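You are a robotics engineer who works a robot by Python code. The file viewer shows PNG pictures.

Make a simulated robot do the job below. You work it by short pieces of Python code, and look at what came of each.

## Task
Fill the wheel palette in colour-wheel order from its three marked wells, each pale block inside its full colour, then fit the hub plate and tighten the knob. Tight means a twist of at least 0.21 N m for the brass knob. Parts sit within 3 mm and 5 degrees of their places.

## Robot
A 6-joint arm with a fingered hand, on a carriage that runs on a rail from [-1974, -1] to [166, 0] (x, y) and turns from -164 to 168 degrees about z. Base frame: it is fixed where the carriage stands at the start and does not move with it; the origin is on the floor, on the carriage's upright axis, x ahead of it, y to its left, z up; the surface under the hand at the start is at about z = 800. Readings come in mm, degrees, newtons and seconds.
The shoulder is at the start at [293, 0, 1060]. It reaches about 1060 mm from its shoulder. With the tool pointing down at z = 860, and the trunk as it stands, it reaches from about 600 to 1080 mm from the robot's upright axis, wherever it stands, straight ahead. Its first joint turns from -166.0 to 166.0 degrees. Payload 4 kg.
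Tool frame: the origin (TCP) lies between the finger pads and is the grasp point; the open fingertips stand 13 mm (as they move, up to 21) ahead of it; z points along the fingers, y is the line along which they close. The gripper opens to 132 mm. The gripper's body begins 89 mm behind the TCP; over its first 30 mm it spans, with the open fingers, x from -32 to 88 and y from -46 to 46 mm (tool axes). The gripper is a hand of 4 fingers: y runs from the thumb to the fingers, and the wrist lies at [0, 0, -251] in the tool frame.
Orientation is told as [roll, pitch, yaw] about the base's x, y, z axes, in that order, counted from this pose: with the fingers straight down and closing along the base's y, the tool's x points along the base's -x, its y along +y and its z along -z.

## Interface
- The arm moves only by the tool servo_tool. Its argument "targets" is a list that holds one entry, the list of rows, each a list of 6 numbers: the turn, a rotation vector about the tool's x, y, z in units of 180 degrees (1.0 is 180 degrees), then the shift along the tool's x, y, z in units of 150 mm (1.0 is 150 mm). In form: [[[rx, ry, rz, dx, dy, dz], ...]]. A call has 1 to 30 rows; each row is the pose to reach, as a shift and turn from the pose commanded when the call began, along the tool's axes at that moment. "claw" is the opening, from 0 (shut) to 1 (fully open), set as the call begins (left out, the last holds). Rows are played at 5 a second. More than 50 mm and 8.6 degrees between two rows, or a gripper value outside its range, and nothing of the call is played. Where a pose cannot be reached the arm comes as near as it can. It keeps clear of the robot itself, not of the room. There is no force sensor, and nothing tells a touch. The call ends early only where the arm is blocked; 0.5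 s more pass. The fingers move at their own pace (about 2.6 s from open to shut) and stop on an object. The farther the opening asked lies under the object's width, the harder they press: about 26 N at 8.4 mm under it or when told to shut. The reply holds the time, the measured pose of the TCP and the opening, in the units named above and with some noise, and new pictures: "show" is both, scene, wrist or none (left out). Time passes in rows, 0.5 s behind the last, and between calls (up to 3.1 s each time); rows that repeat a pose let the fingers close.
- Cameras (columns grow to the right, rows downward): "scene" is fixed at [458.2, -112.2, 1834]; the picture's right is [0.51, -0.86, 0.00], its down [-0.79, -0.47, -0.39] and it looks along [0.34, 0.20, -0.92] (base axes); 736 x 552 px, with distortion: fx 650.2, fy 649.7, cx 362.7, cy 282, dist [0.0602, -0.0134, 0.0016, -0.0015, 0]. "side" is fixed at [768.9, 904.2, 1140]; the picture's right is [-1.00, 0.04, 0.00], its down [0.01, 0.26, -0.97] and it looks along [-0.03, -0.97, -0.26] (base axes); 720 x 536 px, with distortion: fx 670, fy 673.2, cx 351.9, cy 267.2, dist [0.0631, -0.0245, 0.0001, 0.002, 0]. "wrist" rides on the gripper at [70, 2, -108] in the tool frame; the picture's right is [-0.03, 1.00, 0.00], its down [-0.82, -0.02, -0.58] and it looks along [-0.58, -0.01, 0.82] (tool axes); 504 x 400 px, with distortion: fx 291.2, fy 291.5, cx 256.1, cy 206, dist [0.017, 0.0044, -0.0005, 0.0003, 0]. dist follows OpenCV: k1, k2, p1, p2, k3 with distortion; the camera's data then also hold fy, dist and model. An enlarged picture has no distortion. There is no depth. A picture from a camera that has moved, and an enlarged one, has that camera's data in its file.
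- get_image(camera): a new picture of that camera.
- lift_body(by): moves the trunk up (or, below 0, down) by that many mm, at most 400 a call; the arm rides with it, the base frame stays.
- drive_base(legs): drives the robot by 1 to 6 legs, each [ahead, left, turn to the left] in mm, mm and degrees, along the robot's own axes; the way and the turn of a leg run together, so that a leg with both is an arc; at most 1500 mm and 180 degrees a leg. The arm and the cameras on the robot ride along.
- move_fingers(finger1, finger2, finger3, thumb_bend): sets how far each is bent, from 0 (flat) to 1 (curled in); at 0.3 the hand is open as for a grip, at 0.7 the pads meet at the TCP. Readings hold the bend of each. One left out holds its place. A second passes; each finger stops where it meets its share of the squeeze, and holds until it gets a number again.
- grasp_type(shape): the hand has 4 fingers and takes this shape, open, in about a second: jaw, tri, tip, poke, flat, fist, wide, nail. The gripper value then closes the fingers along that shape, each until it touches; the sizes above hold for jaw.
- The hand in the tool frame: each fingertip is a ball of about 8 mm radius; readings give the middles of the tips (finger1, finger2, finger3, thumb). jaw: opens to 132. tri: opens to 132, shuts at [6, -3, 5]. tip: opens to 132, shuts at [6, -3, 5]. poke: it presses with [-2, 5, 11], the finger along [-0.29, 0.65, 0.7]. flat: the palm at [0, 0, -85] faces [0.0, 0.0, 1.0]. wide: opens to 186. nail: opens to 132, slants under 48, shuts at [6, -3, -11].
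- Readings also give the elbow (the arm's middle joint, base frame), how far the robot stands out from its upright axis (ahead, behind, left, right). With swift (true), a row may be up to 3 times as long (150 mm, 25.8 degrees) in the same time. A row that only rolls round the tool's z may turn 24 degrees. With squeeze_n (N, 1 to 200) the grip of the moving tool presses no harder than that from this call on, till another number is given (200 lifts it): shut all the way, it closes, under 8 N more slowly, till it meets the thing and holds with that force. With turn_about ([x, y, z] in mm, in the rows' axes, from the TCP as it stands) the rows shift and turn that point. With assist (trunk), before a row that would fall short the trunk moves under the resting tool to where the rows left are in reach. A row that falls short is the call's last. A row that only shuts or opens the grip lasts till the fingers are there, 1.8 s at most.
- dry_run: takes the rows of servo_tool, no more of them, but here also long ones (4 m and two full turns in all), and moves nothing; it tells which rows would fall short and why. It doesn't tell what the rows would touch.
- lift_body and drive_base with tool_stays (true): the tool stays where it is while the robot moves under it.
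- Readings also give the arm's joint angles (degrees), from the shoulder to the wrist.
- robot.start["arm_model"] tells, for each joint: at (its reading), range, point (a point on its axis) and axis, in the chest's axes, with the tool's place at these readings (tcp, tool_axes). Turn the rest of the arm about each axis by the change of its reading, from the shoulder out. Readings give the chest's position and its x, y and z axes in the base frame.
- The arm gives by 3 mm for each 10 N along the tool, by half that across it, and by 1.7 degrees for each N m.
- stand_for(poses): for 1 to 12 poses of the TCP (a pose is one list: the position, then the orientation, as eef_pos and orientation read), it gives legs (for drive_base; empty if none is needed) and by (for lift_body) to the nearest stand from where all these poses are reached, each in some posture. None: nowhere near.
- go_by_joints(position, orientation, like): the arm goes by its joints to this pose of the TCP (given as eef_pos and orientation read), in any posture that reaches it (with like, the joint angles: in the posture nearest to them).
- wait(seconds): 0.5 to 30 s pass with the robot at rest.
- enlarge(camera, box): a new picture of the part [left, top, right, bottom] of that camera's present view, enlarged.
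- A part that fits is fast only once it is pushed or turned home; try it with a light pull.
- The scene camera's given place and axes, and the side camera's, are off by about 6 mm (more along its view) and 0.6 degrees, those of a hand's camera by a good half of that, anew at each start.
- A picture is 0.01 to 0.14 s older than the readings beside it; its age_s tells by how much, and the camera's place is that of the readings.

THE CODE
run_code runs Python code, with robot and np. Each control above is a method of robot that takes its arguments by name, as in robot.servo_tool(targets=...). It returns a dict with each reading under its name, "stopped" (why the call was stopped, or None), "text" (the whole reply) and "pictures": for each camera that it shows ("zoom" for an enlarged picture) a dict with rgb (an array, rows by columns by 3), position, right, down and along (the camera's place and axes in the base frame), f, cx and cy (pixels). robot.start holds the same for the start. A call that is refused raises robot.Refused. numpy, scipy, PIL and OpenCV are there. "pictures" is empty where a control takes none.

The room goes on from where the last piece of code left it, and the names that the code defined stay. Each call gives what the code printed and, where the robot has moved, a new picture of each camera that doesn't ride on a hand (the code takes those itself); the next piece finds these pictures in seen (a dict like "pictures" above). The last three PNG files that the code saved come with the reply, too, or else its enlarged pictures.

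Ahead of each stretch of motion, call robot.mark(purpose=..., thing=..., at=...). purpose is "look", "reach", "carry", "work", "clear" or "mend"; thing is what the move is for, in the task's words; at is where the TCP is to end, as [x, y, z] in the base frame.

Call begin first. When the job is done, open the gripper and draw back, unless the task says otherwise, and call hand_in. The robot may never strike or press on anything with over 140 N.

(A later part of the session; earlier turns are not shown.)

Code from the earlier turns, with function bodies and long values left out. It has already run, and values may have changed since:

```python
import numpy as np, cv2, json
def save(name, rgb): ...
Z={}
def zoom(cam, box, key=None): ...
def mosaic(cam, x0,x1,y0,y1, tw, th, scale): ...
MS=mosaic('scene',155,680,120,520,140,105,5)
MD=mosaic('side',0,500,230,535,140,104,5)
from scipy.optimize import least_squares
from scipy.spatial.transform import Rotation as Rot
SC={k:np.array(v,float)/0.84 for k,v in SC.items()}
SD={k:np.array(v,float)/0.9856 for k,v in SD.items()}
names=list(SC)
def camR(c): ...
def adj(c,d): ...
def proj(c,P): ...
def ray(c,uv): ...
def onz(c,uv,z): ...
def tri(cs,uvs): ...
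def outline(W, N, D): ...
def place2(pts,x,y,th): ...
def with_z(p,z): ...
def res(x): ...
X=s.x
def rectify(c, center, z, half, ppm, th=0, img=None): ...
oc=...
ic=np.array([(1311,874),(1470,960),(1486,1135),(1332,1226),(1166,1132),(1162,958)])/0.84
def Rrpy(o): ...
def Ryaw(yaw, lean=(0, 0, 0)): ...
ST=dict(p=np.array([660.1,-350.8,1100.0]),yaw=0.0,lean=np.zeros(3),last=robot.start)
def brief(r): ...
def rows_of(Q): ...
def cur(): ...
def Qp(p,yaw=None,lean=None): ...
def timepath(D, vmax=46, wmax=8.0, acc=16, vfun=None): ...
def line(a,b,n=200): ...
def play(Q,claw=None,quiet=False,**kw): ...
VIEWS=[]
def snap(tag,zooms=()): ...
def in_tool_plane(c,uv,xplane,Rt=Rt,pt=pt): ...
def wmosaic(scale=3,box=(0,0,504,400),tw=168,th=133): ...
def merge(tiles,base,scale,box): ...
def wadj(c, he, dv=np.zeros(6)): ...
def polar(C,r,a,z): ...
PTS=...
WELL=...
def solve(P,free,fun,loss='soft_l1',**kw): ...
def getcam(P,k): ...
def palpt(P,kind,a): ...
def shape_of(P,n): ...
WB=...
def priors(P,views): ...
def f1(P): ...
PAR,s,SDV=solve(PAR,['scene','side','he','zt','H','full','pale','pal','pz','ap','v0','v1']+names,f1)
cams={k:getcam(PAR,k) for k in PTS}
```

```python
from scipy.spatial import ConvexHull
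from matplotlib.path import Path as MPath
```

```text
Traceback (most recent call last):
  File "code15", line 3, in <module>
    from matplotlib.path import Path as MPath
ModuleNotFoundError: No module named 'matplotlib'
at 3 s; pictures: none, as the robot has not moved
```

```python
def toolpose(v):
    # tool pose implied by the picture's camera data
    return None
for k,pins in ((0,dict(pip1=(1385,591),dip1=(1326,447),dipT=(172,478),dip3=(285,705))),(1,dict(pip1=(1324,578),dip1=(1132,439),dipT=(402,470),dip2=(1080,669),dip3=(438,685)))):
    v=VIEWS[k]; c=getcam(PAR,k); Rt=Rrpy(v['r']['orientation']); pt=np.array(v['r']['eef_pos'])
    print(k,'cam in tool',(c['position']-pt)@Rt)
    for nm,uv in pins.items():
        print(k,nm,in_tool_plane(c,uv,28 if nm[-1] in '1T' else -8,Rt,pt))
for nm,uv,xp in (('f1',(1003,443),18),('T',(493,460),18),('f2',(973,642),-18),('f3',(549,652),-18)): print(nm,in_tool_plane(c,uv,xp,Rt,pt))
c=adj(Z['hand_side2b'],PAR['side'])
for nm,uv in dict(pip2=(418,284),dip2=(400,420),pip3=(132,243),dip3=(151,374)).items(): print(nm,in_tool_plane(c,uv,-28,Rt,pt))
for nm,uv in dict(pip1=(530,269),dip1=(511,401),dipT=(272,348)).items(): print(nm,in_tool_plane(c,uv,8,Rt,pt))
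for nm,uv in dict(tip2=(389,485),tip3=(208,446),base2=(378,92),base3=(215,80)).items(): print(nm,in_tool_plane(c,uv,-18,Rt,pt))
```

```text
0 cam in tool [  70.78    2.97 -113.87]
0 pip1 [ 28.    54.45 -52.09]
0 dip1 [ 28.    64.34 -23.53]
0 dipT [ 28.   -66.54 -22.31]
0 dip3 [ -8.   -67.01 -20.49]
1 cam in tool [  71.83    2.35 -114.72]
1 pip1 [ 28.    51.53 -48.55]
1 dip1 [ 28.    44.86 -17.64]
1 dipT [ 28.   -41.34 -21.17]
1 dip2 [ -8.    45.52 -16.44]
1 dip3 [ -8.   -47.26 -16.88]
f1 [18.   35.69  4.25]
T [ 18.   -38.85   2.79]
f2 [-18.    35.16   3.75]
f3 [-18.   -36.98   3.6 ]
pip2 [-28.    52.23 -45.51]
dip2 [-28.    46.13 -12.19]
pip3 [-28.   -56.4  -45.55]
dip3 [-28.   -49.22 -12.45]
pip1 [  8.    53.19 -45.97]
dip1 [  8.    47.13 -12.98]
dipT [  8.   -43.18 -16.23]
tip2 [-18.    31.29   6.9 ]
tip3 [-18.   -38.44   6.12]
base2 [-18.    26.77 -88.36]
base3 [-18.   -34.54 -87.64]
at 3 s; pictures: none, as the robot has not moved
```

```python
from scipy.spatial import ConvexHull
def finger_chain(ty,tz=5.):
    # planar finger (y,z): base, pip, dip, tip for a tip at (ty,tz)
    L=(48.5,32.5,22.5); b=np.array([30.5,-88.])
    def fk(q):
        a1=q[0]; a2=a1-q[1]; a3=a2-0.55*q[1]; P=[b]
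        for l,a in zip(L,(a1,a2,a3)): P.append(P[-1]+l*np.array([np.sin(a),np.cos(a)]))
        return np.array(P)
    s=least_squares(lambda q:fk(q)[-1]-[ty,tz],[0.5,0.6]); return fk(s.x)
for ty in (74,60,50,35,27,20,8): print(ty,finger_chain(ty).round(1).tolist())
def view_tool(v): return np.array(v['r']['eef_pos'],float),Rrpy(v['r']['orientation'])
def hand_mask(v,c,grow=3.0):
    pt,Rt=view_tool(v); m=np.zeros(c['rgb'].shape[:2],np.uint8)
    for tip in v['r']['fingertips']:
        sg=np.sign(tip[1]) if abs(tip[1])>1 else 1; ch=finger_chain(abs(tip[1]),tip[2])
        for a,b in zip(ch[:-1],ch[1:]):
            for t in np.linspace(0,1,12):
                y,z=a+(b-a)*t; P=pt+Rt@np.array([tip[0],sg*y,z]); q=camR(c)@(P-c['position'])
                if q[2]<15: continue
                uv=proj(c,P); rad=(10+grow+(3 if z<-10 else 0))*c['f']/q[2]*np.linalg.norm(q)/q[2]**1*1.0 if False else (9.5+grow+(3 if z<-10 else 0))*c['f']*np.sqrt(np.linalg.norm(q)/q[2])/q[2]
                if np.abs(uv).max()<1e4: cv2.circle(m,(int(uv[0]),int(uv[1])),int(rad),1,-1)
    yb=c['cy']+c['f']*(1065-618)/873.6; m[int(max(0,yb)):]=1
    return m
def prep(c):
    if 'lab' not in c:
        im=cv2.GaussianBlur(c['rgb'].astype(np.float32)/255,(0,0),0.9)
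        c['lab']=cv2.cvtColor(im,cv2.COLOR_RGB2Lab)
        c['bad']=cv2.dilate((c['rgb'].max(2)==0).astype(np.uint8),np.ones((9,9),np.uint8))
    return c
def samp(img,uv): 
    uv=uv.astype(np.float32); return cv2.remap(img,uv[...,0],uv[...,1],cv2.INTER_LINEAR,borderMode=cv2.BORDER_REPLICATE)
def block_verts(P,n,pose=None):
    b=P[n] if pose is None else pose
    o=place2(outline(*shape_of(P,n)),*b[:3]); z0=P['zt'][0] if len(b)==3 else b[3]
    V=np.r_[with_z(o,z0+P['H'][0]),with_z(o,z0)]
    if len(b)>4:
        cen=V.mean(0); V=(V-cen)@Rot.from_rotvec(np.radians([b[4],b[5],0])).as_matrix().T+cen
    return V
HUE={}
for n in names:
    prep(MS); uv=SC[n][None]*0.7+SC[n].mean(0)*0.3; l=np.median(samp(MS['lab'],uv)[0],0); HUE[n]=l
def find_edges(c,A,B,inside,sigfun,mask,search,thr,step=8,t0=0.12,chk=None):
    a,b=proj(c,A),proj(c,B); L=np.linalg.norm(b-a)
    if not np.isfinite(L) or L<8 or L>3000: return np.zeros((0,2))
    d=(b-a)/L; nrm=np.array([-d[1],d[0]])
    if nrm@(inside-a)>0: nrm=-nrm
    m=int(np.clip(L*(1-2*t0)/step,2,14)); ts=np.linspace(t0,1-t0,m); s=np.arange(-search-4,search+4.01,0.5)
    base=a+ts[:,None]*(b-a); G=base[:,None,:]+s[None,:,None]*nrm
    h,w=c['lab'].shape[:2]
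    ok=(G[...,0].min(1)>2)&(G[...,0].max(1)<w-3)&(G[...,1].min(1)>2)&(G[...,1].max(1)<h-3)
    ok&=samp(mask,G).max(1)==0
    lab=(samp(c['lab'],G)+samp(c['lab'],G+1.5*d)+samp(c['lab'],G-1.5*d))/3
    sig=sigfun(lab); g=-(sig[:,4:]-sig[:,:-4]); sc=s[2:-2]
    out=[]
    for i in np.where(ok)[0]:
        gi=g[i]*np.exp(-0.5*(sc/(1.2*search))**2); j=4+np.argmax(gi[4:-4])
        if g[i,j]<thr or j<=4 or j>=len(gi)-5: continue
        if chk is not None and not chk(lab[i,max(0,j-4)]): continue
        w_=np.clip(g[i,j-3:j+4]-0.3*g[i,j],0,None); out.append(base[i]+nrm*(w_@sc[j-3:j+4])/w_.sum())
    return np.array(out).reshape(-1,2)
def block_obs(P,c,n,mask,search,others=()):
    V=block_verts(P,n); q=(V-c['position'])@c['along']
    if q.min()<30: return []
    uv=proj(c,V); h,w=mask.shape
    if uv[:,0].max()<0 or uv[:,0].min()>w or uv[:,1].max()<0 or uv[:,1].min()>h: return []
    m=mask.copy(); dist=np.linalg.norm(V.mean(0)-c['position'])
    for o in others:
        if o==n: continue
        Vo=block_verts(P,o)
        if np.linalg.norm(Vo.mean(0)-c['position'])<dist and ((Vo-c['position'])@c['along']).min()>30:
            u=proj(c,Vo)
            if np.abs(u).max()<1e4: cv2.fillConvexPoly(m,cv2.convexHull(u.astype(np.int32)),1)
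    hv=ConvexHull(uv).vertices
    # grey reference of this picture
    if 'grey' not in c:
        l=c['lab'][::8,::8].reshape(-1,3); k=(l[:,0]>55)&(np.hypot(l[:,1],l[:,2])<22); c['grey']=np.median(l[k],0)[1:]
    hu=HUE[n][1:]-np.array([-2.,7.]); ch=np.linalg.norm(hu); hu=hu/ch
    sf=lambda lab:(lab[...,1:]-c['grey']*np.clip(lab[...,:1]/75,0,1.2))@hu
    def chk(l):
        v=l[1:]-c['grey']*min(l[0]/75,1.2); return v@hu>0.75*np.linalg.norm(v) and v@hu>0.25*ch
    out=[]
    for i,j in zip(hv,np.roll(hv,-1)):
        e=find_edges(c,V[i],V[j],uv.mean(0),sf,m,search,max(2.5,0.10*ch),chk=chk)
        if len(e)>=2: out.append((n,i,j,e))
    return out
def pal_verts(P):
    C=P['pal']; out=[]
    for ap,N,off in zip(P['ap'],(12,12,6,6),(15,15,30,30)):
        out.append(polar(C,ap/np.cos(np.pi/N),np.arange(N)*360/N+off+C[2],P['pz'][1]))
    return np.concatenate(out)
def pal_obs(P,c,mask,search,others=()):
    V=pal_verts(P); m=mask.copy(); C=np.r_[P['pal'][:2],P['pz'][1]]
    for o in others:
        Vo=block_verts(P,o)
        if ((Vo-c['position'])@c['along']).min()>30:
            u=proj(c,Vo)
            if np.abs(u).max()<1e4: cv2.fillConvexPoly(m,cv2.convexHull(u.astype(np.int32)),1)
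    ped=np.r_[polar(C,15,np.arange(0,360,20),P['pz'][1]-8),polar(C,15,np.arange(0,360,20),P['pz'][1]+16),polar(C,5,np.arange(0,360,20),P['pz'][2])]
    if ((ped-c['position'])@c['along']).min()>20: cv2.fillConvexPoly(m,cv2.convexHull(proj(c,ped).astype(np.int32)),1)
    out=[]
    for k0,N,sg in ((0,12,-1),(12,12,1),(24,6,-1),(30,6,1)):
        for i in range(N):
            a,b=k0+i,k0+(i+1)%N; mid=(V[a]+V[b])/2; u=(mid-C)/np.linalg.norm(mid-C)
            if min((V[a]-c['position'])@c['along'],(V[b]-c['position'])@c['along'])<30: continue
            e=find_edges(c,V[a],V[b],proj(c,mid+sg*2*u),lambda lab:lab[...,0],m,search,3.0,step=12,t0=0.15)
            if len(e)>=2: out.append(('PAL',a,b,e))
    return out
def edge_res(P,c,obs,cache=None):
    if not obs: return np.zeros(0)
    UV={}; r=[]
    for n,i,j,e in obs:
        if n not in UV: UV[n]=proj(c,pal_verts(P) if n=='PAL' else block_verts(P,n))
        a,b=UV[n][i],UV[n][j]; d=(b-a)/np.hypot(*(b-a)); r.append((e-a)@np.array([-d[1],d[0]]))
    return np.concatenate(r)
def draw(P,c,obs,name,objs=(),crop=None):
    im=c['rgb'].copy()
    for n in objs:
        V=pal_verts(P) if n=='PAL' else block_verts(P,n)
        if ((V-c['position'])@c['along']).min()<20: continue
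        uv=proj(c,V)
        E=[(k0+i,k0+(i+1)%N) for k0,N in ((0,12),(12,12),(24,6),(30,6)) for i in range(N)] if n=='PAL' else [(0,1),(1,2),(2,3),(3,0),(4,5),(5,6),(6,7),(7,4),(0,4),(1,5),(2,6),(3,7)]
        for i,j in E: cv2.line(im,tuple((uv[i]*16).astype(int).tolist()),tuple((uv[j]*16).astype(int).tolist()),(255,0,255),1,cv2.LINE_AA,4)
    for n,i,j,e in obs:
        for p in e: cv2.circle(im,tuple((p*16).astype(int).tolist()),24,(0,255,255),-1,cv2.LINE_AA,4)
    if crop: im=im[crop[1]:crop[3],crop[0]:crop[2]]
    save(name,im)
WB[1]['purple']={0:(974,927),3:(1052,925)}; WB[1]['blue purple']={1:(549,950),0:(642,923)}; WB[1]['pale purple']={0:(739,997)}
TIPS=[(Z['hand_side1'],'side',0,[(1,(281,479)),(0,(422,479))]),(Z['hand_side2b'],'side',1,[(1,(389,485)),(2,(208,446)),(0,(497,466)),(3,(306,424))]),
      (MS,'scene',0,[(1,np.array([1846,1416])/0.84),(0,np.array([1790,1541])/0.84)])]
def tip_res(P):
    r=[]
    for pic,cam,k,L in TIPS:
        c=adj(pic,P[cam]); pt,Rt=view_tool(VIEWS[k]); T=np.array(VIEWS[k]['r']['fingertips'])
        for i,uv in L:
            W=pt+P['v%d'%k][:3]+Rt@T[i]; r.append((proj(c,W)-uv)*np.linalg.norm(W-c['position'])/c['f']/1.5)
    c=wadj(VIEWS[1]['M'],P['he']); pt,Rt=view_tool(VIEWS[1]); T=np.array(VIEWS[1]['r']['fingertips'])
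    for i,uv in enumerate([(1003,443),(973,642),(549,652),(493,460)]):
        W=pt+Rt@T[i]; r.append((proj(c,W)-uv)*np.linalg.norm(W-c['position'])/c['f']/1.5)
    return np.concatenate(r)
PAR['ap']=np.array([119.5,74.4,59.6,20.3]); PAR['pz'][0]=812.3
PAR,s,SDV=solve(PAR,['scene','side','he','zt','H','full','pale','pal','pz','v0','v1']+names,lambda P:np.r_[f1(P),tip_res(P),(P['pz'][0]-812.3)])
print(np.sqrt(np.mean(s.fun**2)))
for k in ['scene','side','he','zt','H','full','pale','pal','pz','ap','v0','v1','red orange','red purple']: print(k,PAR[k],SDV.get(k))
print(tip_res(PAR)*1.5)
```

```text
74 [[30.5, -88.0], [56.5, -47.1], [68.2, -16.7], [74.0, 5.0]]
60 [[30.5, -88.0], [59.9, -49.4], [63.8, -17.2], [60.0, 5.0]]
50 [[30.5, -88.0], [58.6, -48.5], [58.1, -16.0], [50.0, 5.0]]
35 [[30.5, -88.0], [54.0, -45.6], [47.5, -13.7], [35.0, 5.0]]
27 [[30.5, -88.0], [50.3, -43.7], [41.1, -12.5], [27.0, 5.0]]
20 [[30.5, -88.0], [46.4, -42.2], [35.1, -11.7], [20.0, 5.0]]
8 [[30.5, -88.0], [38.1, -40.1], [23.9, -10.9], [8.0, 5.0]]
0.7851849234142428
scene [-0.99 -1.61 -2.59  0.51 -0.32  0.11] [2.17 2.37 1.61 0.13 0.13 0.18]
side [-2.24 -2.17  5.66  0.1  -0.3  -0.06] [3.35 1.86 0.96 0.04 0.04 0.18]
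he [ 1.88 -0.22 -7.93  0.02 -0.01  0.23] [1.08 0.8  0.85 0.14 0.17 0.19]
zt [799.76] [0.51]
H [21.42] [0.3]
full [54.78 34.29 37.86] [0.17 0.18 0.12]
pale [56.39 19.32 31.91] [0.31 0.3  0.15]
pal [ 789.81 -110.61   -0.01] [0.75 1.09 0.18]
pz [812.3  819.57 861.46] [1.   0.57 1.1 ]
ap [119.5  74.4  59.6  20.3] None
v0 [ 0.12  0.09  0.65 -0.05  0.05 -0.12] [0.56 0.56 0.83 0.11 0.11 0.15]
v1 [-0.07 -0.04 -0.16  0.05  0.03  0.06] [0.55 0.55 0.53 0.11 0.11 0.12]
red orange [715.78  77.77 157.92] [1.04 1.11 0.46]
red purple [ 996.61  253.76 -155.19] [1.52 1.65 0.39]
[ 1.09  1.27 -0.77  1.87  0.75 -0.93  0.47 -0.85  0.14 -0.5   1.2   1.04  0.28  1.85  0.87  0.65 -1.82  1.07 -1.54 -0.34  3.11  0.88  3.58  0.65]
at 3 s; pictures: none, as the robot has not moved
```

```python
def measure_view(P,k,search,blocks,pal=True):
    base=MS if k=='scene' else MD if k=='side' else VIEWS[k]['M']
    prep(base); c=getcam(P,k)
    mask=base['bad'].copy()
    if k not in ('scene','side'):
        if 'hm' not in VIEWS[k]: VIEWS[k]['hm']=hand_mask(VIEWS[k],c)
        mask|=VIEWS[k]['hm']
    obs=[]
    for n in blocks: obs+=block_obs(P,c,n,mask,search,blocks)
    if pal: obs+=pal_obs(P,c,mask,min(search,4),blocks)
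    return obs
OBS={}
def f2(P):
    r=[edge_res(P,getcam(P,k),o)/1.2 for k,o in OBS.items()]
    cams={k:getcam(P,k) for k in PTS}
    for k,L in PTS.items():
        r.append((proj(cams[k],np.array([palpt(P,kd,a) for kd,a,_ in L]))-np.array([uv for _,_,uv in L])).ravel()/2.5)
    return np.concatenate(r+priors(P,[k for k in OBS if k not in('scene','side')])+[tip_res(P)])
import time
for it,search in enumerate((6,4)):
    t=time.time()
    for k in ('scene','side',0,1): OBS[k]=measure_view(PAR,k,search,names)
    PAR,s,SDV=solve(PAR,['scene','side','he','zt','H','full','pale','pal','pz','ap','v0','v1']+names,lambda P:np.r_[f2(P),P['pz'][0]-812.3],max_nfev=15)
    print(time.time()-t,{k:(sum(len(o[3]) for o in OBS[k]),np.median(np.abs(edge_res(PAR,getcam(PAR,k),OBS[k]))).round(2)) for k in OBS})
for k in ['scene','side','he','zt','H','full','pale','pal','pz','ap','v0','v1','red orange','red purple']: print(k,PAR[k],SDV.get(k))
draw(PAR,getcam(PAR,1),OBS[1],'a.png',names+['PAL'])
draw(PAR,getcam(PAR,'scene'),OBS['scene'],'b.png',names+['PAL'],crop=(250,150,2050,1750))
```

```text
25.200575590133667 {'scene': (1092, np.float64(0.24)), 'side': (1164, np.float64(0.4)), 0: (85, np.float64(0.1)), 1: (303, np.float64(0.2))}
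5.941099405288696 {'scene': (1092, np.float64(0.21)), 'side': (1165, np.float64(0.41)), 0: (86, np.float64(0.09)), 1: (308, np.float64(0.14))}
scene [ 2.49  1.22 -3.04  0.32 -0.13  0.04] [1.18 1.29 2.44 0.05 0.05 0.17]
side [-2.48 -5.22  3.5   0.07 -0.38 -0.08] [3.19 2.88 0.84 0.01 0.01 0.17]
he [ 1.75 -0.43 -7.28  0.03 -0.05  0.17] [0.77 0.68 0.85 0.1  0.13 0.16]
zt [800.15] [0.5]
H [20.67] [0.06]
full [54.33 34.08 37.63] [0.15 0.12 0.1 ]
pale [55.99 19.27 31.71] [0.19 0.17 0.09]
pal [ 789.98 -111.08   -0.05] [0.8  1.04 0.17]
pz [812.3  818.99 860.61] [1.   0.49 1.22]
ap [119.59  74.32  59.61  20.34] [0.3  0.19 0.15 0.09]
v0 [ 0.19 -0.03  0.3  -0.05  0.04 -0.05] [0.58 0.55 0.62 0.1  0.1  0.1 ]
v1 [-0.19  0.07 -0.81  0.03  0.04  0.01] [0.57 0.55 0.65 0.1  0.1  0.09]
red orange [716.33  77.08 157.65] [1.01 1.15 0.27]
red purple [ 996.1   252.26 -154.9 ] [1.63 1.81 0.22]
at 3 s; pictures: a.png, b.png
```

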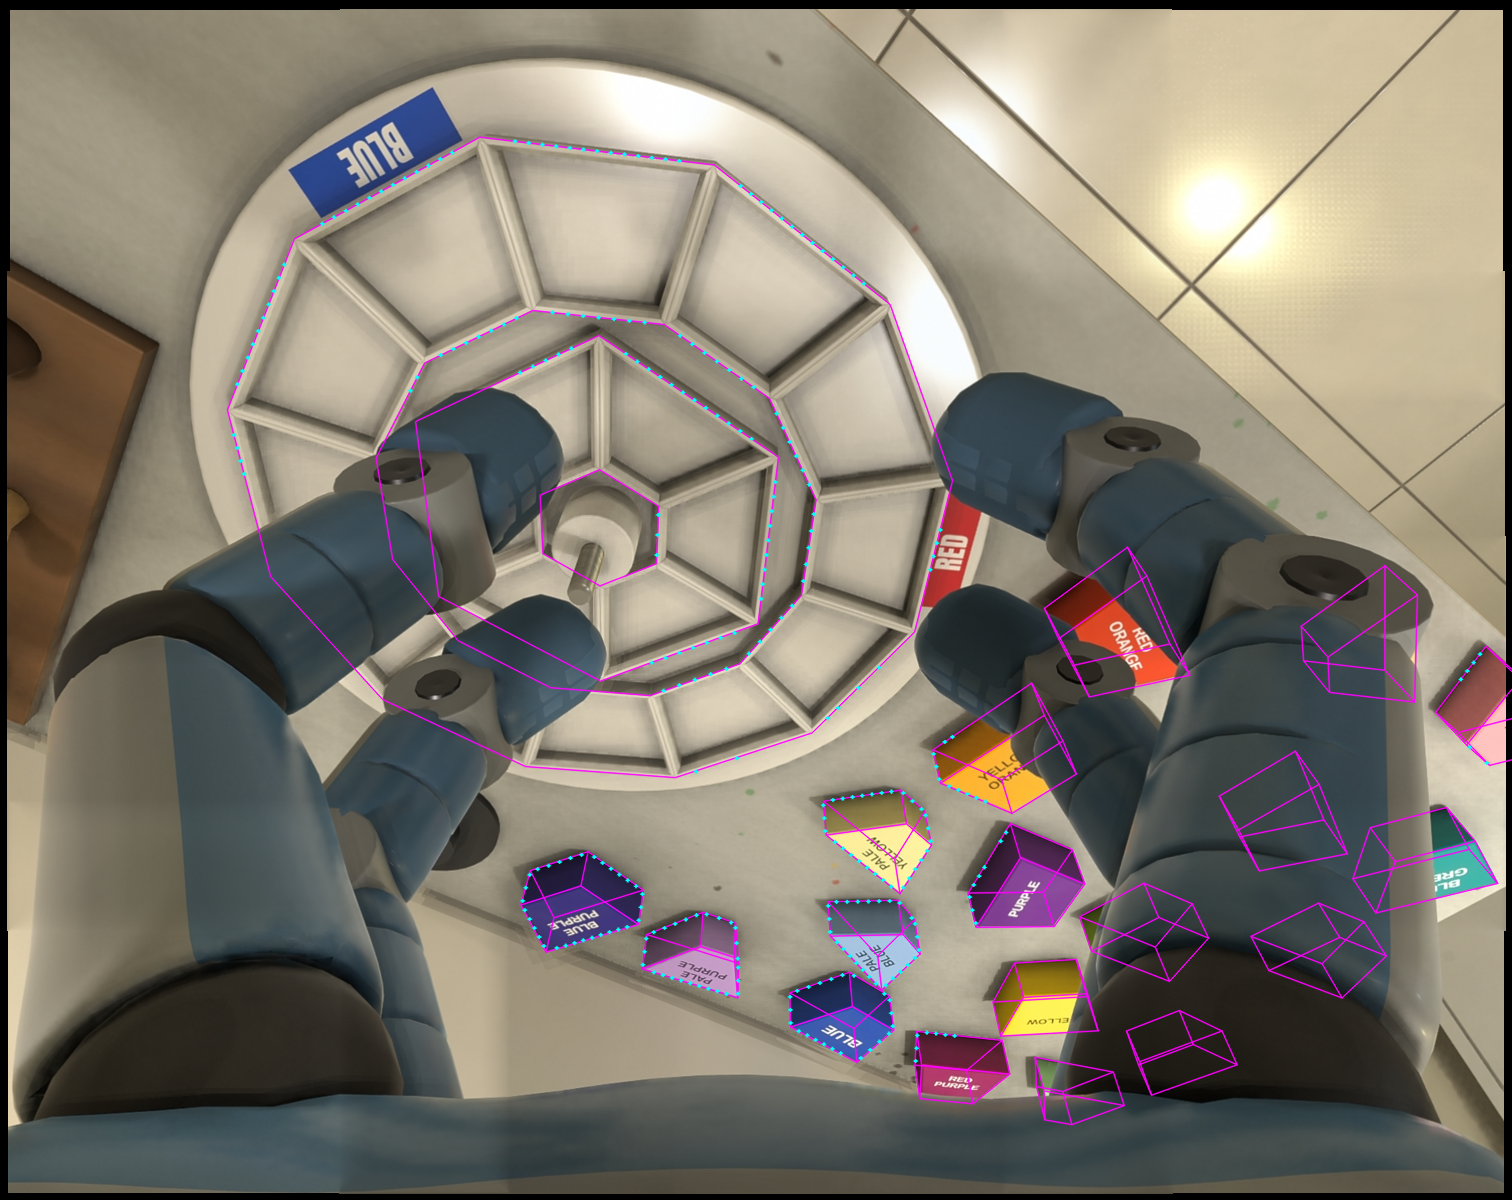

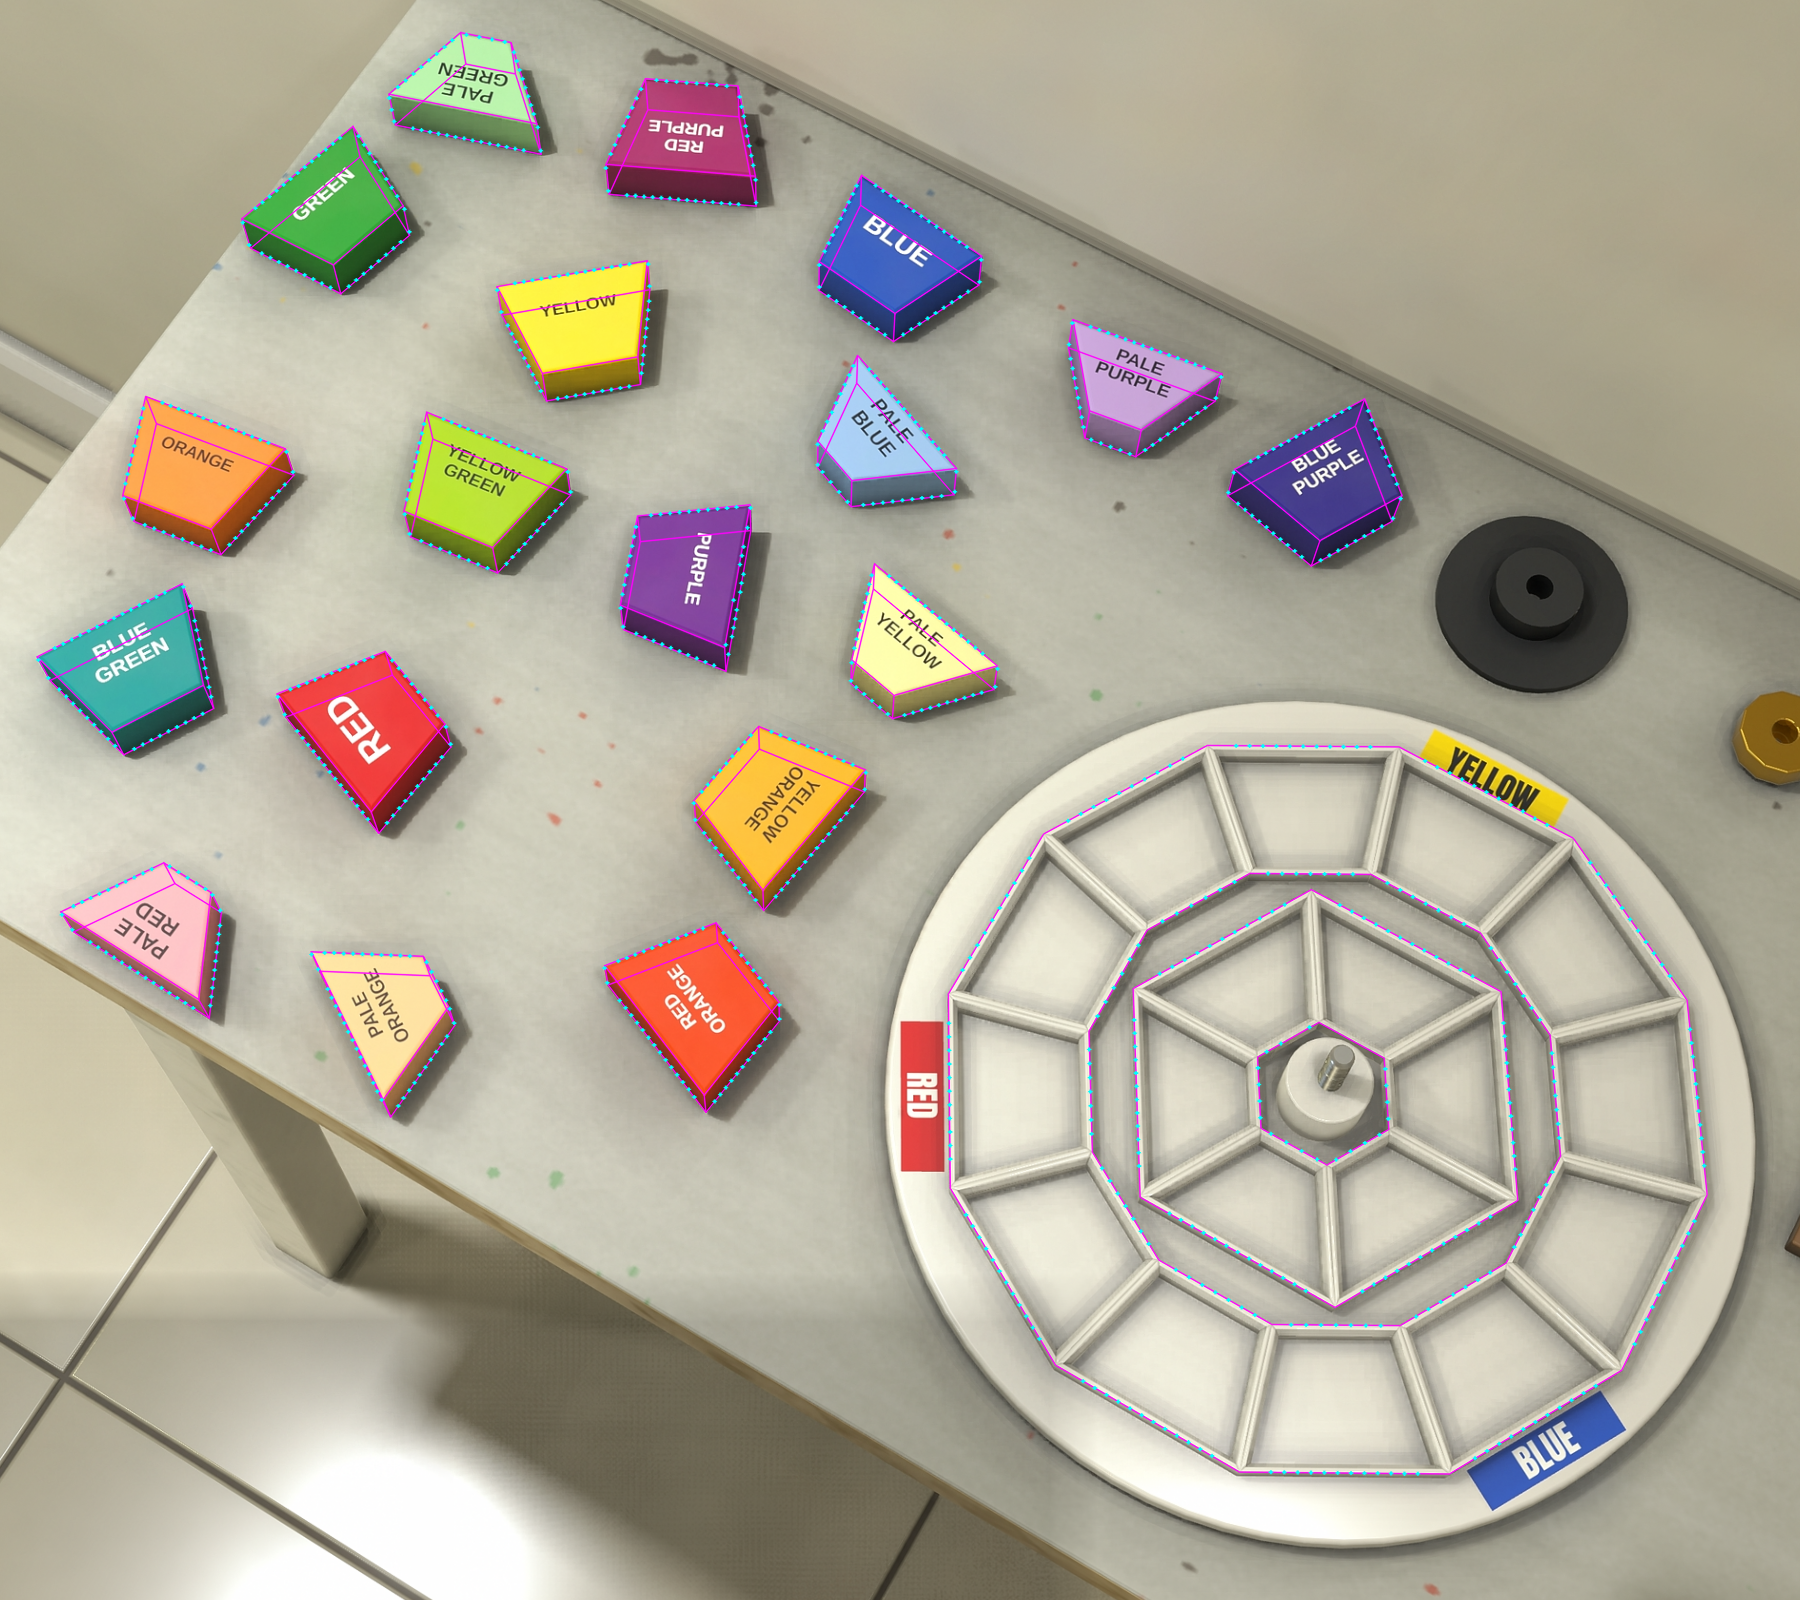

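```python
cs=getcam(PAR,'scene'); cd=getcam(PAR,'side')
for n in names: print(n,PAR[n])
print('corner',tri([cs,cd],[np.array([49,802])/0.84,np.array([2411,1261])/0.9856]),tri([cs,cd],[np.array([605,71])/0.84,np.array([95,1324])/0.9856]))
print('back edge',onz(cs,np.array([[605,71],[1180,360],[1900,730]])/0.84,800))
c=adj(Z['skirt'],PAR['scene'])
b=onz(c,np.array([[467,378.],[580,440],[200,233]]),0); print('skirt bottom',b)
def onx(c,uv,x):
    d=ray(c,np.array(uv,float)); t=(x-c['position'][0])/d[...,0]; return c['position']+d*t[...,None]
tf=onx(c,[[590,416],[300,255]],b[:,0].mean()); print('top front',tf)
print('top back',onz(c,np.array([[608,397.],[300,229]]),tf[:,2].mean()))
for nm,a,b_ in (('post top',[1337,1014],[1547,213]),('ped top',[1325,1034],[1549,296]),('hub top',[1503,619],[915,380]),('knob top',[1710,740],[991,292]),('label',[967,984],[1704,503])):
    print(nm,tri([cs,cd],[np.array(a)/0.84,np.array(b_)/0.9856]))
p=zoom('scene',[160,190,260,265],'skirt2'); save('a.png',p['rgb'])
p=zoom('side',[0,440,130,536],'wallgap'); save('b.png',p['rgb'])
```

```text
pale green [ 976.25  331.12 -162.72]
red purple [ 996.1   252.26 -154.9 ]
green [903.76 345.08  76.19]
yellow [908.77 242.83  41.61]
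blue [987.98 162.44  -7.82]
pale purple [984.68  62.66   7.62]
blue purple [987.61 -13.84  60.83]
pale blue [920.44 131.13 -22.21]
orange [790.51 328.67   8.21]
yellow green [834.26 240.74   6.35]
purple [844.05 161.3  -68.29]
pale yellow [857.07  81.57 -12.32]
blue green [719.29 302.99  60.44]
red [742.69 222.93 159.09]
yellow orange [787.22  92.94 -98.27]
pale red [649.63 244.24 178.2 ]
pale orange [663.5  162.17 148.08]
red orange [716.33  77.08 157.65]
corner [626.39 377.46 798.15] [1039.92  376.21  797.48]
back edge [[1038.57  375.04  800.  ]
 [1037.63   78.96  800.  ]
 [1033.22 -254.79  800.  ]]
skirt bottom [[1030.49  875.27   -0.  ]
 [1030.92  755.7     0.  ]
 [1028.22 1168.32   -0.  ]]
top front [[1029.87  726.01   74.96]
 [1029.87 1026.37   78.31]]
top back [[1051.34  722.62   76.64]
 [1050.87 1043.48   76.64]]
post top [ 789.6  -111.12  861.34]
ped top [ 789.58 -110.74  833.95]
hub top [988.74 -94.47 815.03]
knob top [ 982.08 -188.79  815.05]
label [744.27  17.93 811.28]
at 3 s; pictures: a.png, b.png
```

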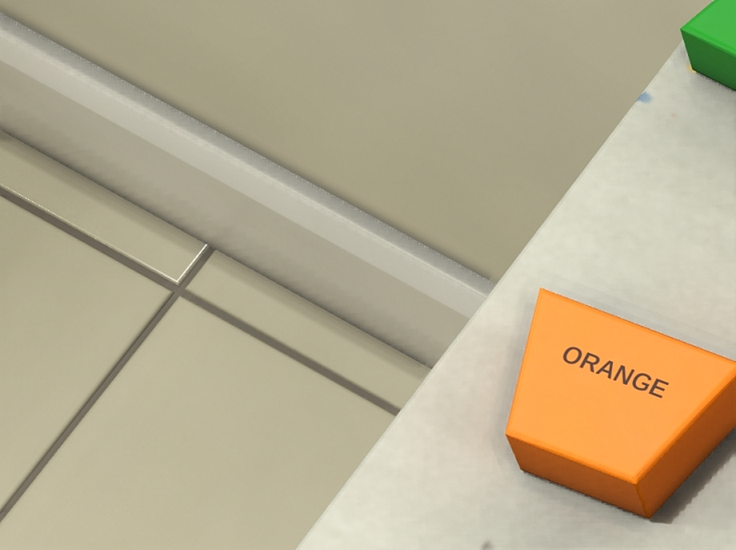

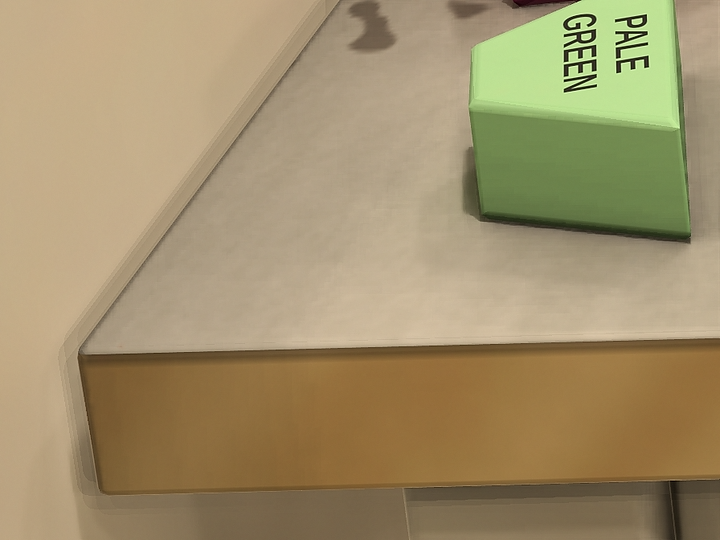

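```python
# hand box extents from side pictures
c=adj(Z['hand_side'],PAR['side']); pt,Rt=view_tool(VIEWS[0])
def in_tool_axis(c,uv,ax,val,Rt,pt):
    d=Rt.T@ray(c,np.array(uv,float)); o=Rt.T@(c['position']-pt); t=(val-o[ax])/d[ax]; return o+t*d
for nm,uv,y in (('box tl',(237,134),12),('box bl',(237,212),12),('body l',(280,225),0),('body r',(448,225),30),('cam',(582,150),12),('cam low',(545,200),12)): print(nm,in_tool_axis(c,uv,1,y,Rt,pt))
c=adj(Z['hand_side2'],PAR['side']); pt,Rt=view_tool(VIEWS[1])
for nm,uv in (('box l',(52,225)),('box m',(80,226))): print(nm,in_tool_axis(c,uv,0,-55,Rt,pt))
_tys=np.linspace(6,76,36); _ch=np.array([finger_chain(t) for t in _tys])
def chain(ty): return np.array([[np.interp(ty,_tys,_ch[:,i,j]) for j in range(2)] for i in range(4)])
def hand_spheres(ty):
    ch=chain(ty); S=[]
    for sx in (18,-18):
        for sy in (1,-1):
            for (a,b),(ra,rb) in zip(zip(ch[:-1],ch[1:]),((11,12),(12,10.5),(9.5,8))):
                for t in np.linspace(0,1,7): y,z=a+(b-a)*t; S.append([sx,sy*y,z,ra+(rb-ra)*t])
    for y in (-12,12):
        for z in (-115,-150): S.append([-56,y,z,1]); 
        for z in (-105,-140): S.append([80,y,z,16])
    for x in (-22,22):
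        for y in (-34,34): S.append([x,y,-98,13])
    S+=[[0,0,-175,34],[0,0,-251,48]]
    return np.array(S)
def poly_dist(p,poly):
    a=poly; b=np.roll(poly,-1,0); d=b-a; w=p[:,None,:]-a; t=np.clip((w*d).sum(-1)/(d*d).sum(-1),0,1)
    dist=np.linalg.norm(w-t[...,None]*d,axis=-1).min(1); cr=d[:,0]*w[...,1]-d[:,1]*w[...,0]
    return np.where((cr>0).all(1)|(cr<0).all(1),-dist,dist)
def prism_dist(P,poly,top):
    d=poly_dist(P[:,:2],poly); h=P[:,2]-top
    return np.where((d>0)&(h>0),np.hypot(d,h),np.maximum(d,h))
circ=lambda c,r:polar(c,r,np.arange(0,360,15),0)[:,:2]
FLOOR=812.; HB=22.; WALLX=1042.
HUB=np.array([988.7,-94.5]); KNOB=np.array([982.1,-188.8])
placed=[]; taken=set()
def well_pose(n,P=None):
    P=P or PAR; a=WELL[n]+P['pal'][2]; r=(P['ap'][2]+P['ap'][3])/2 if n.startswith('pale') else (P['ap'][0]+P['ap'][1])/2
    return np.r_[polar(P['pal'],r,a,0)[:2],a]
def obstacles(skip=()):
    O={}
    for n in names:
        if n in skip: continue
        if n in placed: O[n]=(place2(outline(*shape_of(PAR,n)),*well_pose(n)),FLOOR+HB)
        else: O[n]=(place2(outline(*shape_of(PAR,n)),*PAR[n][:3]),800+HB)
    C=PAR['pal']; O['post']=(circ(C,4),862); O['pedestal']=(circ(C,14),834); O['disc']=(circ(C,136),812)
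    if 'rim' not in skip: O['rim']=(circ(C,122),820)
    if 'hub' not in skip: O['hubflange']=(circ(HUB,33),804); O['hubboss']=(circ(HUB,15),816)
    if 'knob' not in skip: O['knob']=(circ(KNOB,16),816)
    O['toy']=(np.array([[790,-285],[1040,-285],[1040,-700],[790,-700.]]),895)
    return O
def clearance(Q,width,held=None,skip=(),show=4):
    Q=np.asarray(Q); D=np.concatenate([line(a,b,5)[:-1] for a,b in zip(Q[:-1],Q[1:])]+[Q[-1:]]) if len(Q)>1 else Q
    S=hand_spheres(width/2+8)
    if held is not None: S=np.r_[S,np.c_[held,np.zeros(len(held))]]
    W=np.concatenate([q[:3]+S[:,:3]@Ryaw(q[3],q[4:7]).T for q in D]); rad=np.tile(S[:,3],len(D))
    out={'wall':(WALLX-W[:,0]-rad)}
    for k,(poly,top) in obstacles(skip).items(): out[k]=prism_dist(W,poly,top)-rad
    res=sorted([(round(float(v.min()),1),k,round(float(np.argmin(v)//len(S))/4,1)) for k,v in out.items()])
    return res[:show]
def arc(a,b,up0,up1,k0=55,k1=55):
    A=a.copy(); A[2]+=up0; B=b.copy(); B[2]+=up1
    u=np.linspace(0,1,240)[:,None]; A1=A.copy(); A1[2]+=k0; B1=B.copy(); B1[2]+=k1
    M=(1-u)**3*A+3*(1-u)**2*u*A1+3*(1-u)*u*u*B1+u**3*B
    parts=([line(a,A,40)[:-1]] if up0>0 else [])+[M]+([line(B,b,40)[1:]] if up1>0 else [])
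    return np.concatenate(parts)
def soft(a,b,v0=14,v1=10,d0=14,d1=14):
    return lambda D:np.minimum(np.where(np.linalg.norm(D[:,:3]-a[:3],axis=1)<d0,v0,99),np.where(np.linalg.norm(D[:,:3]-b[:3],axis=1)<d1,v1,99))
n='red orange'; b=PAR[n]
goal=Qp([b[0],b[1],852],b[2]-90)
Q=timepath(arc(cur(),goal,0,0,0,50)); print(len(Q),clearance(np.r_[[cur()],Q],50))
robot.mark(purpose='reach',thing='red orange block',at=[float(b[0]),float(b[1]),822])
r=play(Q,claw=0.38)
def look(tag,box=(0,0,504,400),scale=3):
    M,base=wmosaic(scale,box); v=dict(tag=tag,M=M,pic=base,cmd=cur(),r=ST['last']); VIEWS.append(v); k=len(VIEWS)-1; PAR['v%d'%k]=np.zeros(6); return k
k=look('hover red orange')
OBS[k]=measure_view(PAR,k,14,names)
draw(PAR,getcam(PAR,k),OBS[k],'a.png',names+['PAL'])
```

```text
box tl [ -52.73   12.   -132.1 ]
box bl [ -52.88   12.   -101.51]
body l [-34.34   0.   -96.8 ]
body r [ 32.84  30.   -95.19]
cam [  90.16   12.   -125.3 ]
cam low [  75.23   12.   -105.67]
box l [ -55.     -2.41 -103.09]
box m [ -55.     17.4  -103.58]
8 [(17.5, 'yellow orange', 8.0), (20.7, 'red orange', 8.0), (38.9, 'disc', 8.0), (43.0, 'pale orange', 8.0)]
t 5.2 pos [717.7, 77.2, 852.7] ori [-0.1, 0.2, 67.4] w 49.6 stop None | cmd [716.33  77.08 852.  ] 67.65 [0. 0. 0.]
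   tips [[18.4, 33.3, 5.9], [-19.1, 33.7, 5.4], [-18.4, -33.2, 5.9], [18.4, -33.5, 5.9]] J [-10.4, 26.7, 0.0, 126.3, -0.6, 27.1, -146.4]
at 5 s; pictures: scene, side, a.png
```

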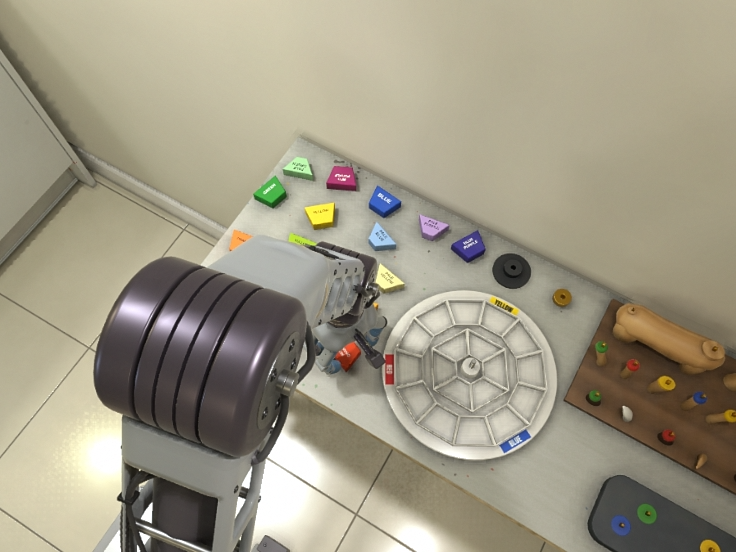

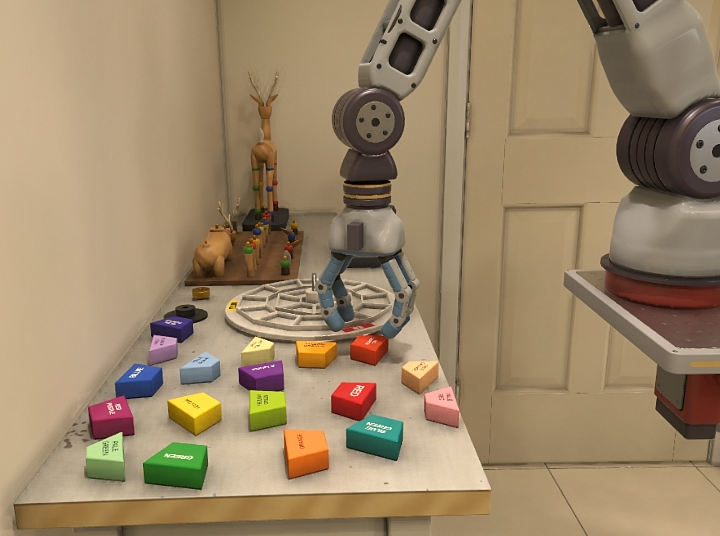

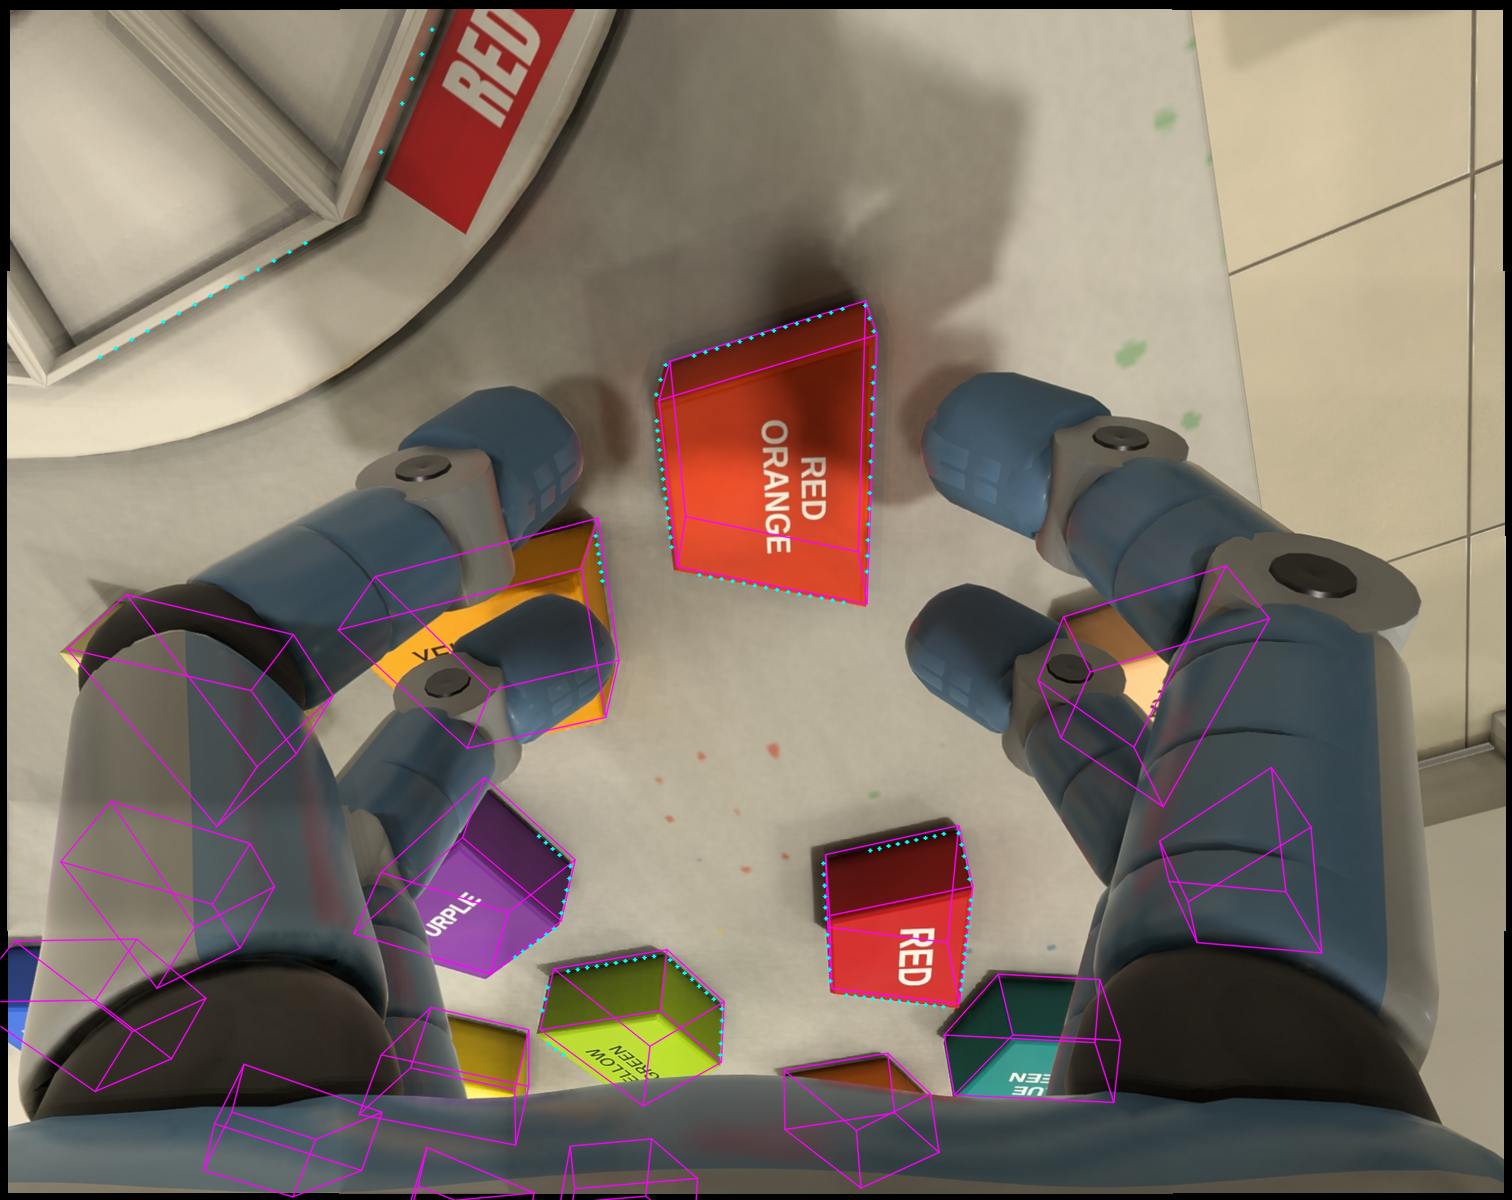

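```python
def refit(views,search=(5,4),extra=(),blocks_of=None):
    global PAR,SDV
    for s_ in search:
        for k in views: OBS[k]=measure_view(PAR,k,s_,names if blocks_of is None else blocks_of[k])
        PAR,s,SDV=solve(PAR,['scene','side','he','zt','H','full','pale','pal','pz','ap']+['v%d'%k for k in OBS if k not in('scene','side')]+names,lambda P:np.r_[f2(P),P['pz'][0]-812.3],max_nfev=10)
    print({k:(sum(len(o[3]) for o in OBS[k]),float(np.median(np.abs(edge_res(PAR,getcam(PAR,k),OBS[k]))).round(2))) for k in OBS})
    for k in ['scene','side','he','zt','H','full','pale','pal','pz','ap']+['v%d'%k for k in OBS if k not in('scene','side')]: print(k,PAR[k],SDV.get(k))
refit([2])
def mount(v):
    q=v['cmd']; Rt=Ryaw(q[3],q[4:7]); c=v['pic']; return (c['position']-q[:3])@Rt, camR(c)@Rt
m0=mount(VIEWS[1])[1]
for v in VIEWS:
    a,b_=mount(v); pt,Rt=view_tool(v)
    print(v['tag'],'vs cmd',a,np.degrees(Rot.from_matrix(m0.T@b_).as_rotvec()),'vs reading',(v['pic']['position']-pt)@Rt,np.degrees(Rot.from_matrix(m0.T@camR(v['pic'])@Rt).as_rotvec()))
print(PAR['red orange'])
```

```text
{'scene': (1092, 0.23), 'side': (1165, 0.39), 0: (86, 0.09), 1: (308, 0.14), 2: (187, 0.4)}
scene [ 2.62  1.46 -4.01  0.32 -0.15  0.02] [1.02 1.13 2.06 0.05 0.05 0.14]
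side [-1.94 -6.26  3.45  0.07 -0.37 -0.1 ] [2.57 2.29 0.78 0.01 0.01 0.14]
he [ 1.83 -0.56 -6.74  0.05 -0.04  0.22] [0.69 0.65 0.73 0.08 0.11 0.14]
zt [800.42] [0.6]
H [20.62] [0.06]
full [54.25 34.01 37.62] [0.13 0.11 0.09]
pale [55.98 19.27 31.69] [0.17 0.17 0.08]
pal [ 790.08 -111.08   -0.09] [0.72 0.96 0.15]
pz [812.3  819.23 860.78] [1.   0.59 1.27]
ap [119.47  74.24  59.55  20.32] [0.25 0.16 0.13 0.09]
v0 [ 0.19  0.02  0.4  -0.05  0.02 -0.04] [0.58 0.55 0.62 0.09 0.09 0.09]
v1 [-0.07  0.03 -0.36  0.01  0.    0.02] [0.43 0.42 0.51 0.08 0.08 0.08]
v2 [-0.12 -0.01 -0.82 -0.03  0.05 -0.02] [0.52 0.51 0.6  0.08 0.09 0.08]
start vs cmd [  67.9    1.4 -107.7] [-0.03  0.22  0.32] vs reading [  67.9     1.52 -107.7 ] [-0.03  0.22  0.22]
pass1 vs cmd [  68.34    0.73 -109.8 ] [0. 0. 0.] vs reading [  68.89    1.01 -108.96] [-0.   0.2  0.4]
hover red orange vs cmd [  68.23    0.31 -110.  ] [-0.1  -0.03  0.01] vs reading [  69.24    1.04 -109.06] [0.   0.17 0.26]
[716.49  76.84 157.69]
at 5 s; pictures: none, as the robot has not moved
```

```python
a=cur(); goal=Qp([715.7,76.6,821.0],67.8)
Q=timepath(line(a,goal),vfun=soft(a,goal,99,9,0,12)); print(len(Q),clearance(np.r_[[a],Q],50))
r=play(Q)
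robot.mark(purpose='reach',thing='red orange block',at=[715.7,76.6,821.0])
r=play([cur()],claw=0,squeeze_n=12)
print(r['text'])
k=look('grip red orange')
o=measure_view(PAR,k,14,names)
draw(PAR,getcam(PAR,k),o,'a.png',['red orange','PAL'])
p=zoom('side',[320,290,430,372]); save('b.png',p['rgb'])
```

```text
4 [(-7.3, 'yellow orange', 4.0), (5.5, 'red orange', 4.0), (20.8, 'disc', 4.0), (27.2, 'pale orange', 4.0)]
t 6.5 pos [716.8, 76.4, 822.3] ori [-0.3, 0.1, 67.9] w 49.8 stop None | cmd [715.7  76.6 821. ] 67.8 [0. 0. 0.]
   tips [[18.4, 33.3, 5.9], [-19.1, 33.7, 5.4], [-18.4, -33.2, 5.9], [18.4, -33.5, 5.9]] J [-10.3, 30.4, 0.0, 127.1, -0.7, 22.3, -146.9]
t 7.8 pos [718.1, 76.0, 820.4] ori [-0.1, 0.2, 67.9] w 30.8 stop None | cmd [715.7  76.6 821. ] 67.8 [0. 0. 0.]
   tips [[19.0, 21.8, 3.5], [-18.7, 25.4, 4.5], [-18.8, -24.9, 5.3], [19.2, -20.5, 3.9]] J [-10.3, 30.6, 0.0, 126.8, -0.6, 22.6, -147.0]
clock: 7.8
eef_pos: [718.1, 76.0, 820.4]
orientation: [-0.1, 0.2, 67.9]
width: 30.8
shape: tri
bend: [0.62, 0.6, 0.6, 0.62]
fingertips: [[19.0, 21.8, 3.5], [-18.7, 25.4, 4.5], [-18.8, -24.9, 5.3], [19.2, -20.5, 3.9]]
joint angles: [-10.3, 30.6, 0.0, 126.8, -0.6, 22.6, -147.0]
elbow: [540.9, 44.5, 1403.5]
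joints allow a turn about the tool's z of: [320.0, -20.0]
trunk travel left (down, up): [-375.0, 253.0]
robot x, y, heading: [-3.8, 0.7, -0.1]
stands out: [786.0, 2204.0, 247.0, 238.0]
chest position: [292.9, 1.5, 1060.4]
chest axes: [[1.0, 0.0, 0.0], [0.0, 1.0, 0.0], [0.0, 0.0, 1.0]]
at 8 s; pictures: scene, side, a.png, b.png
```

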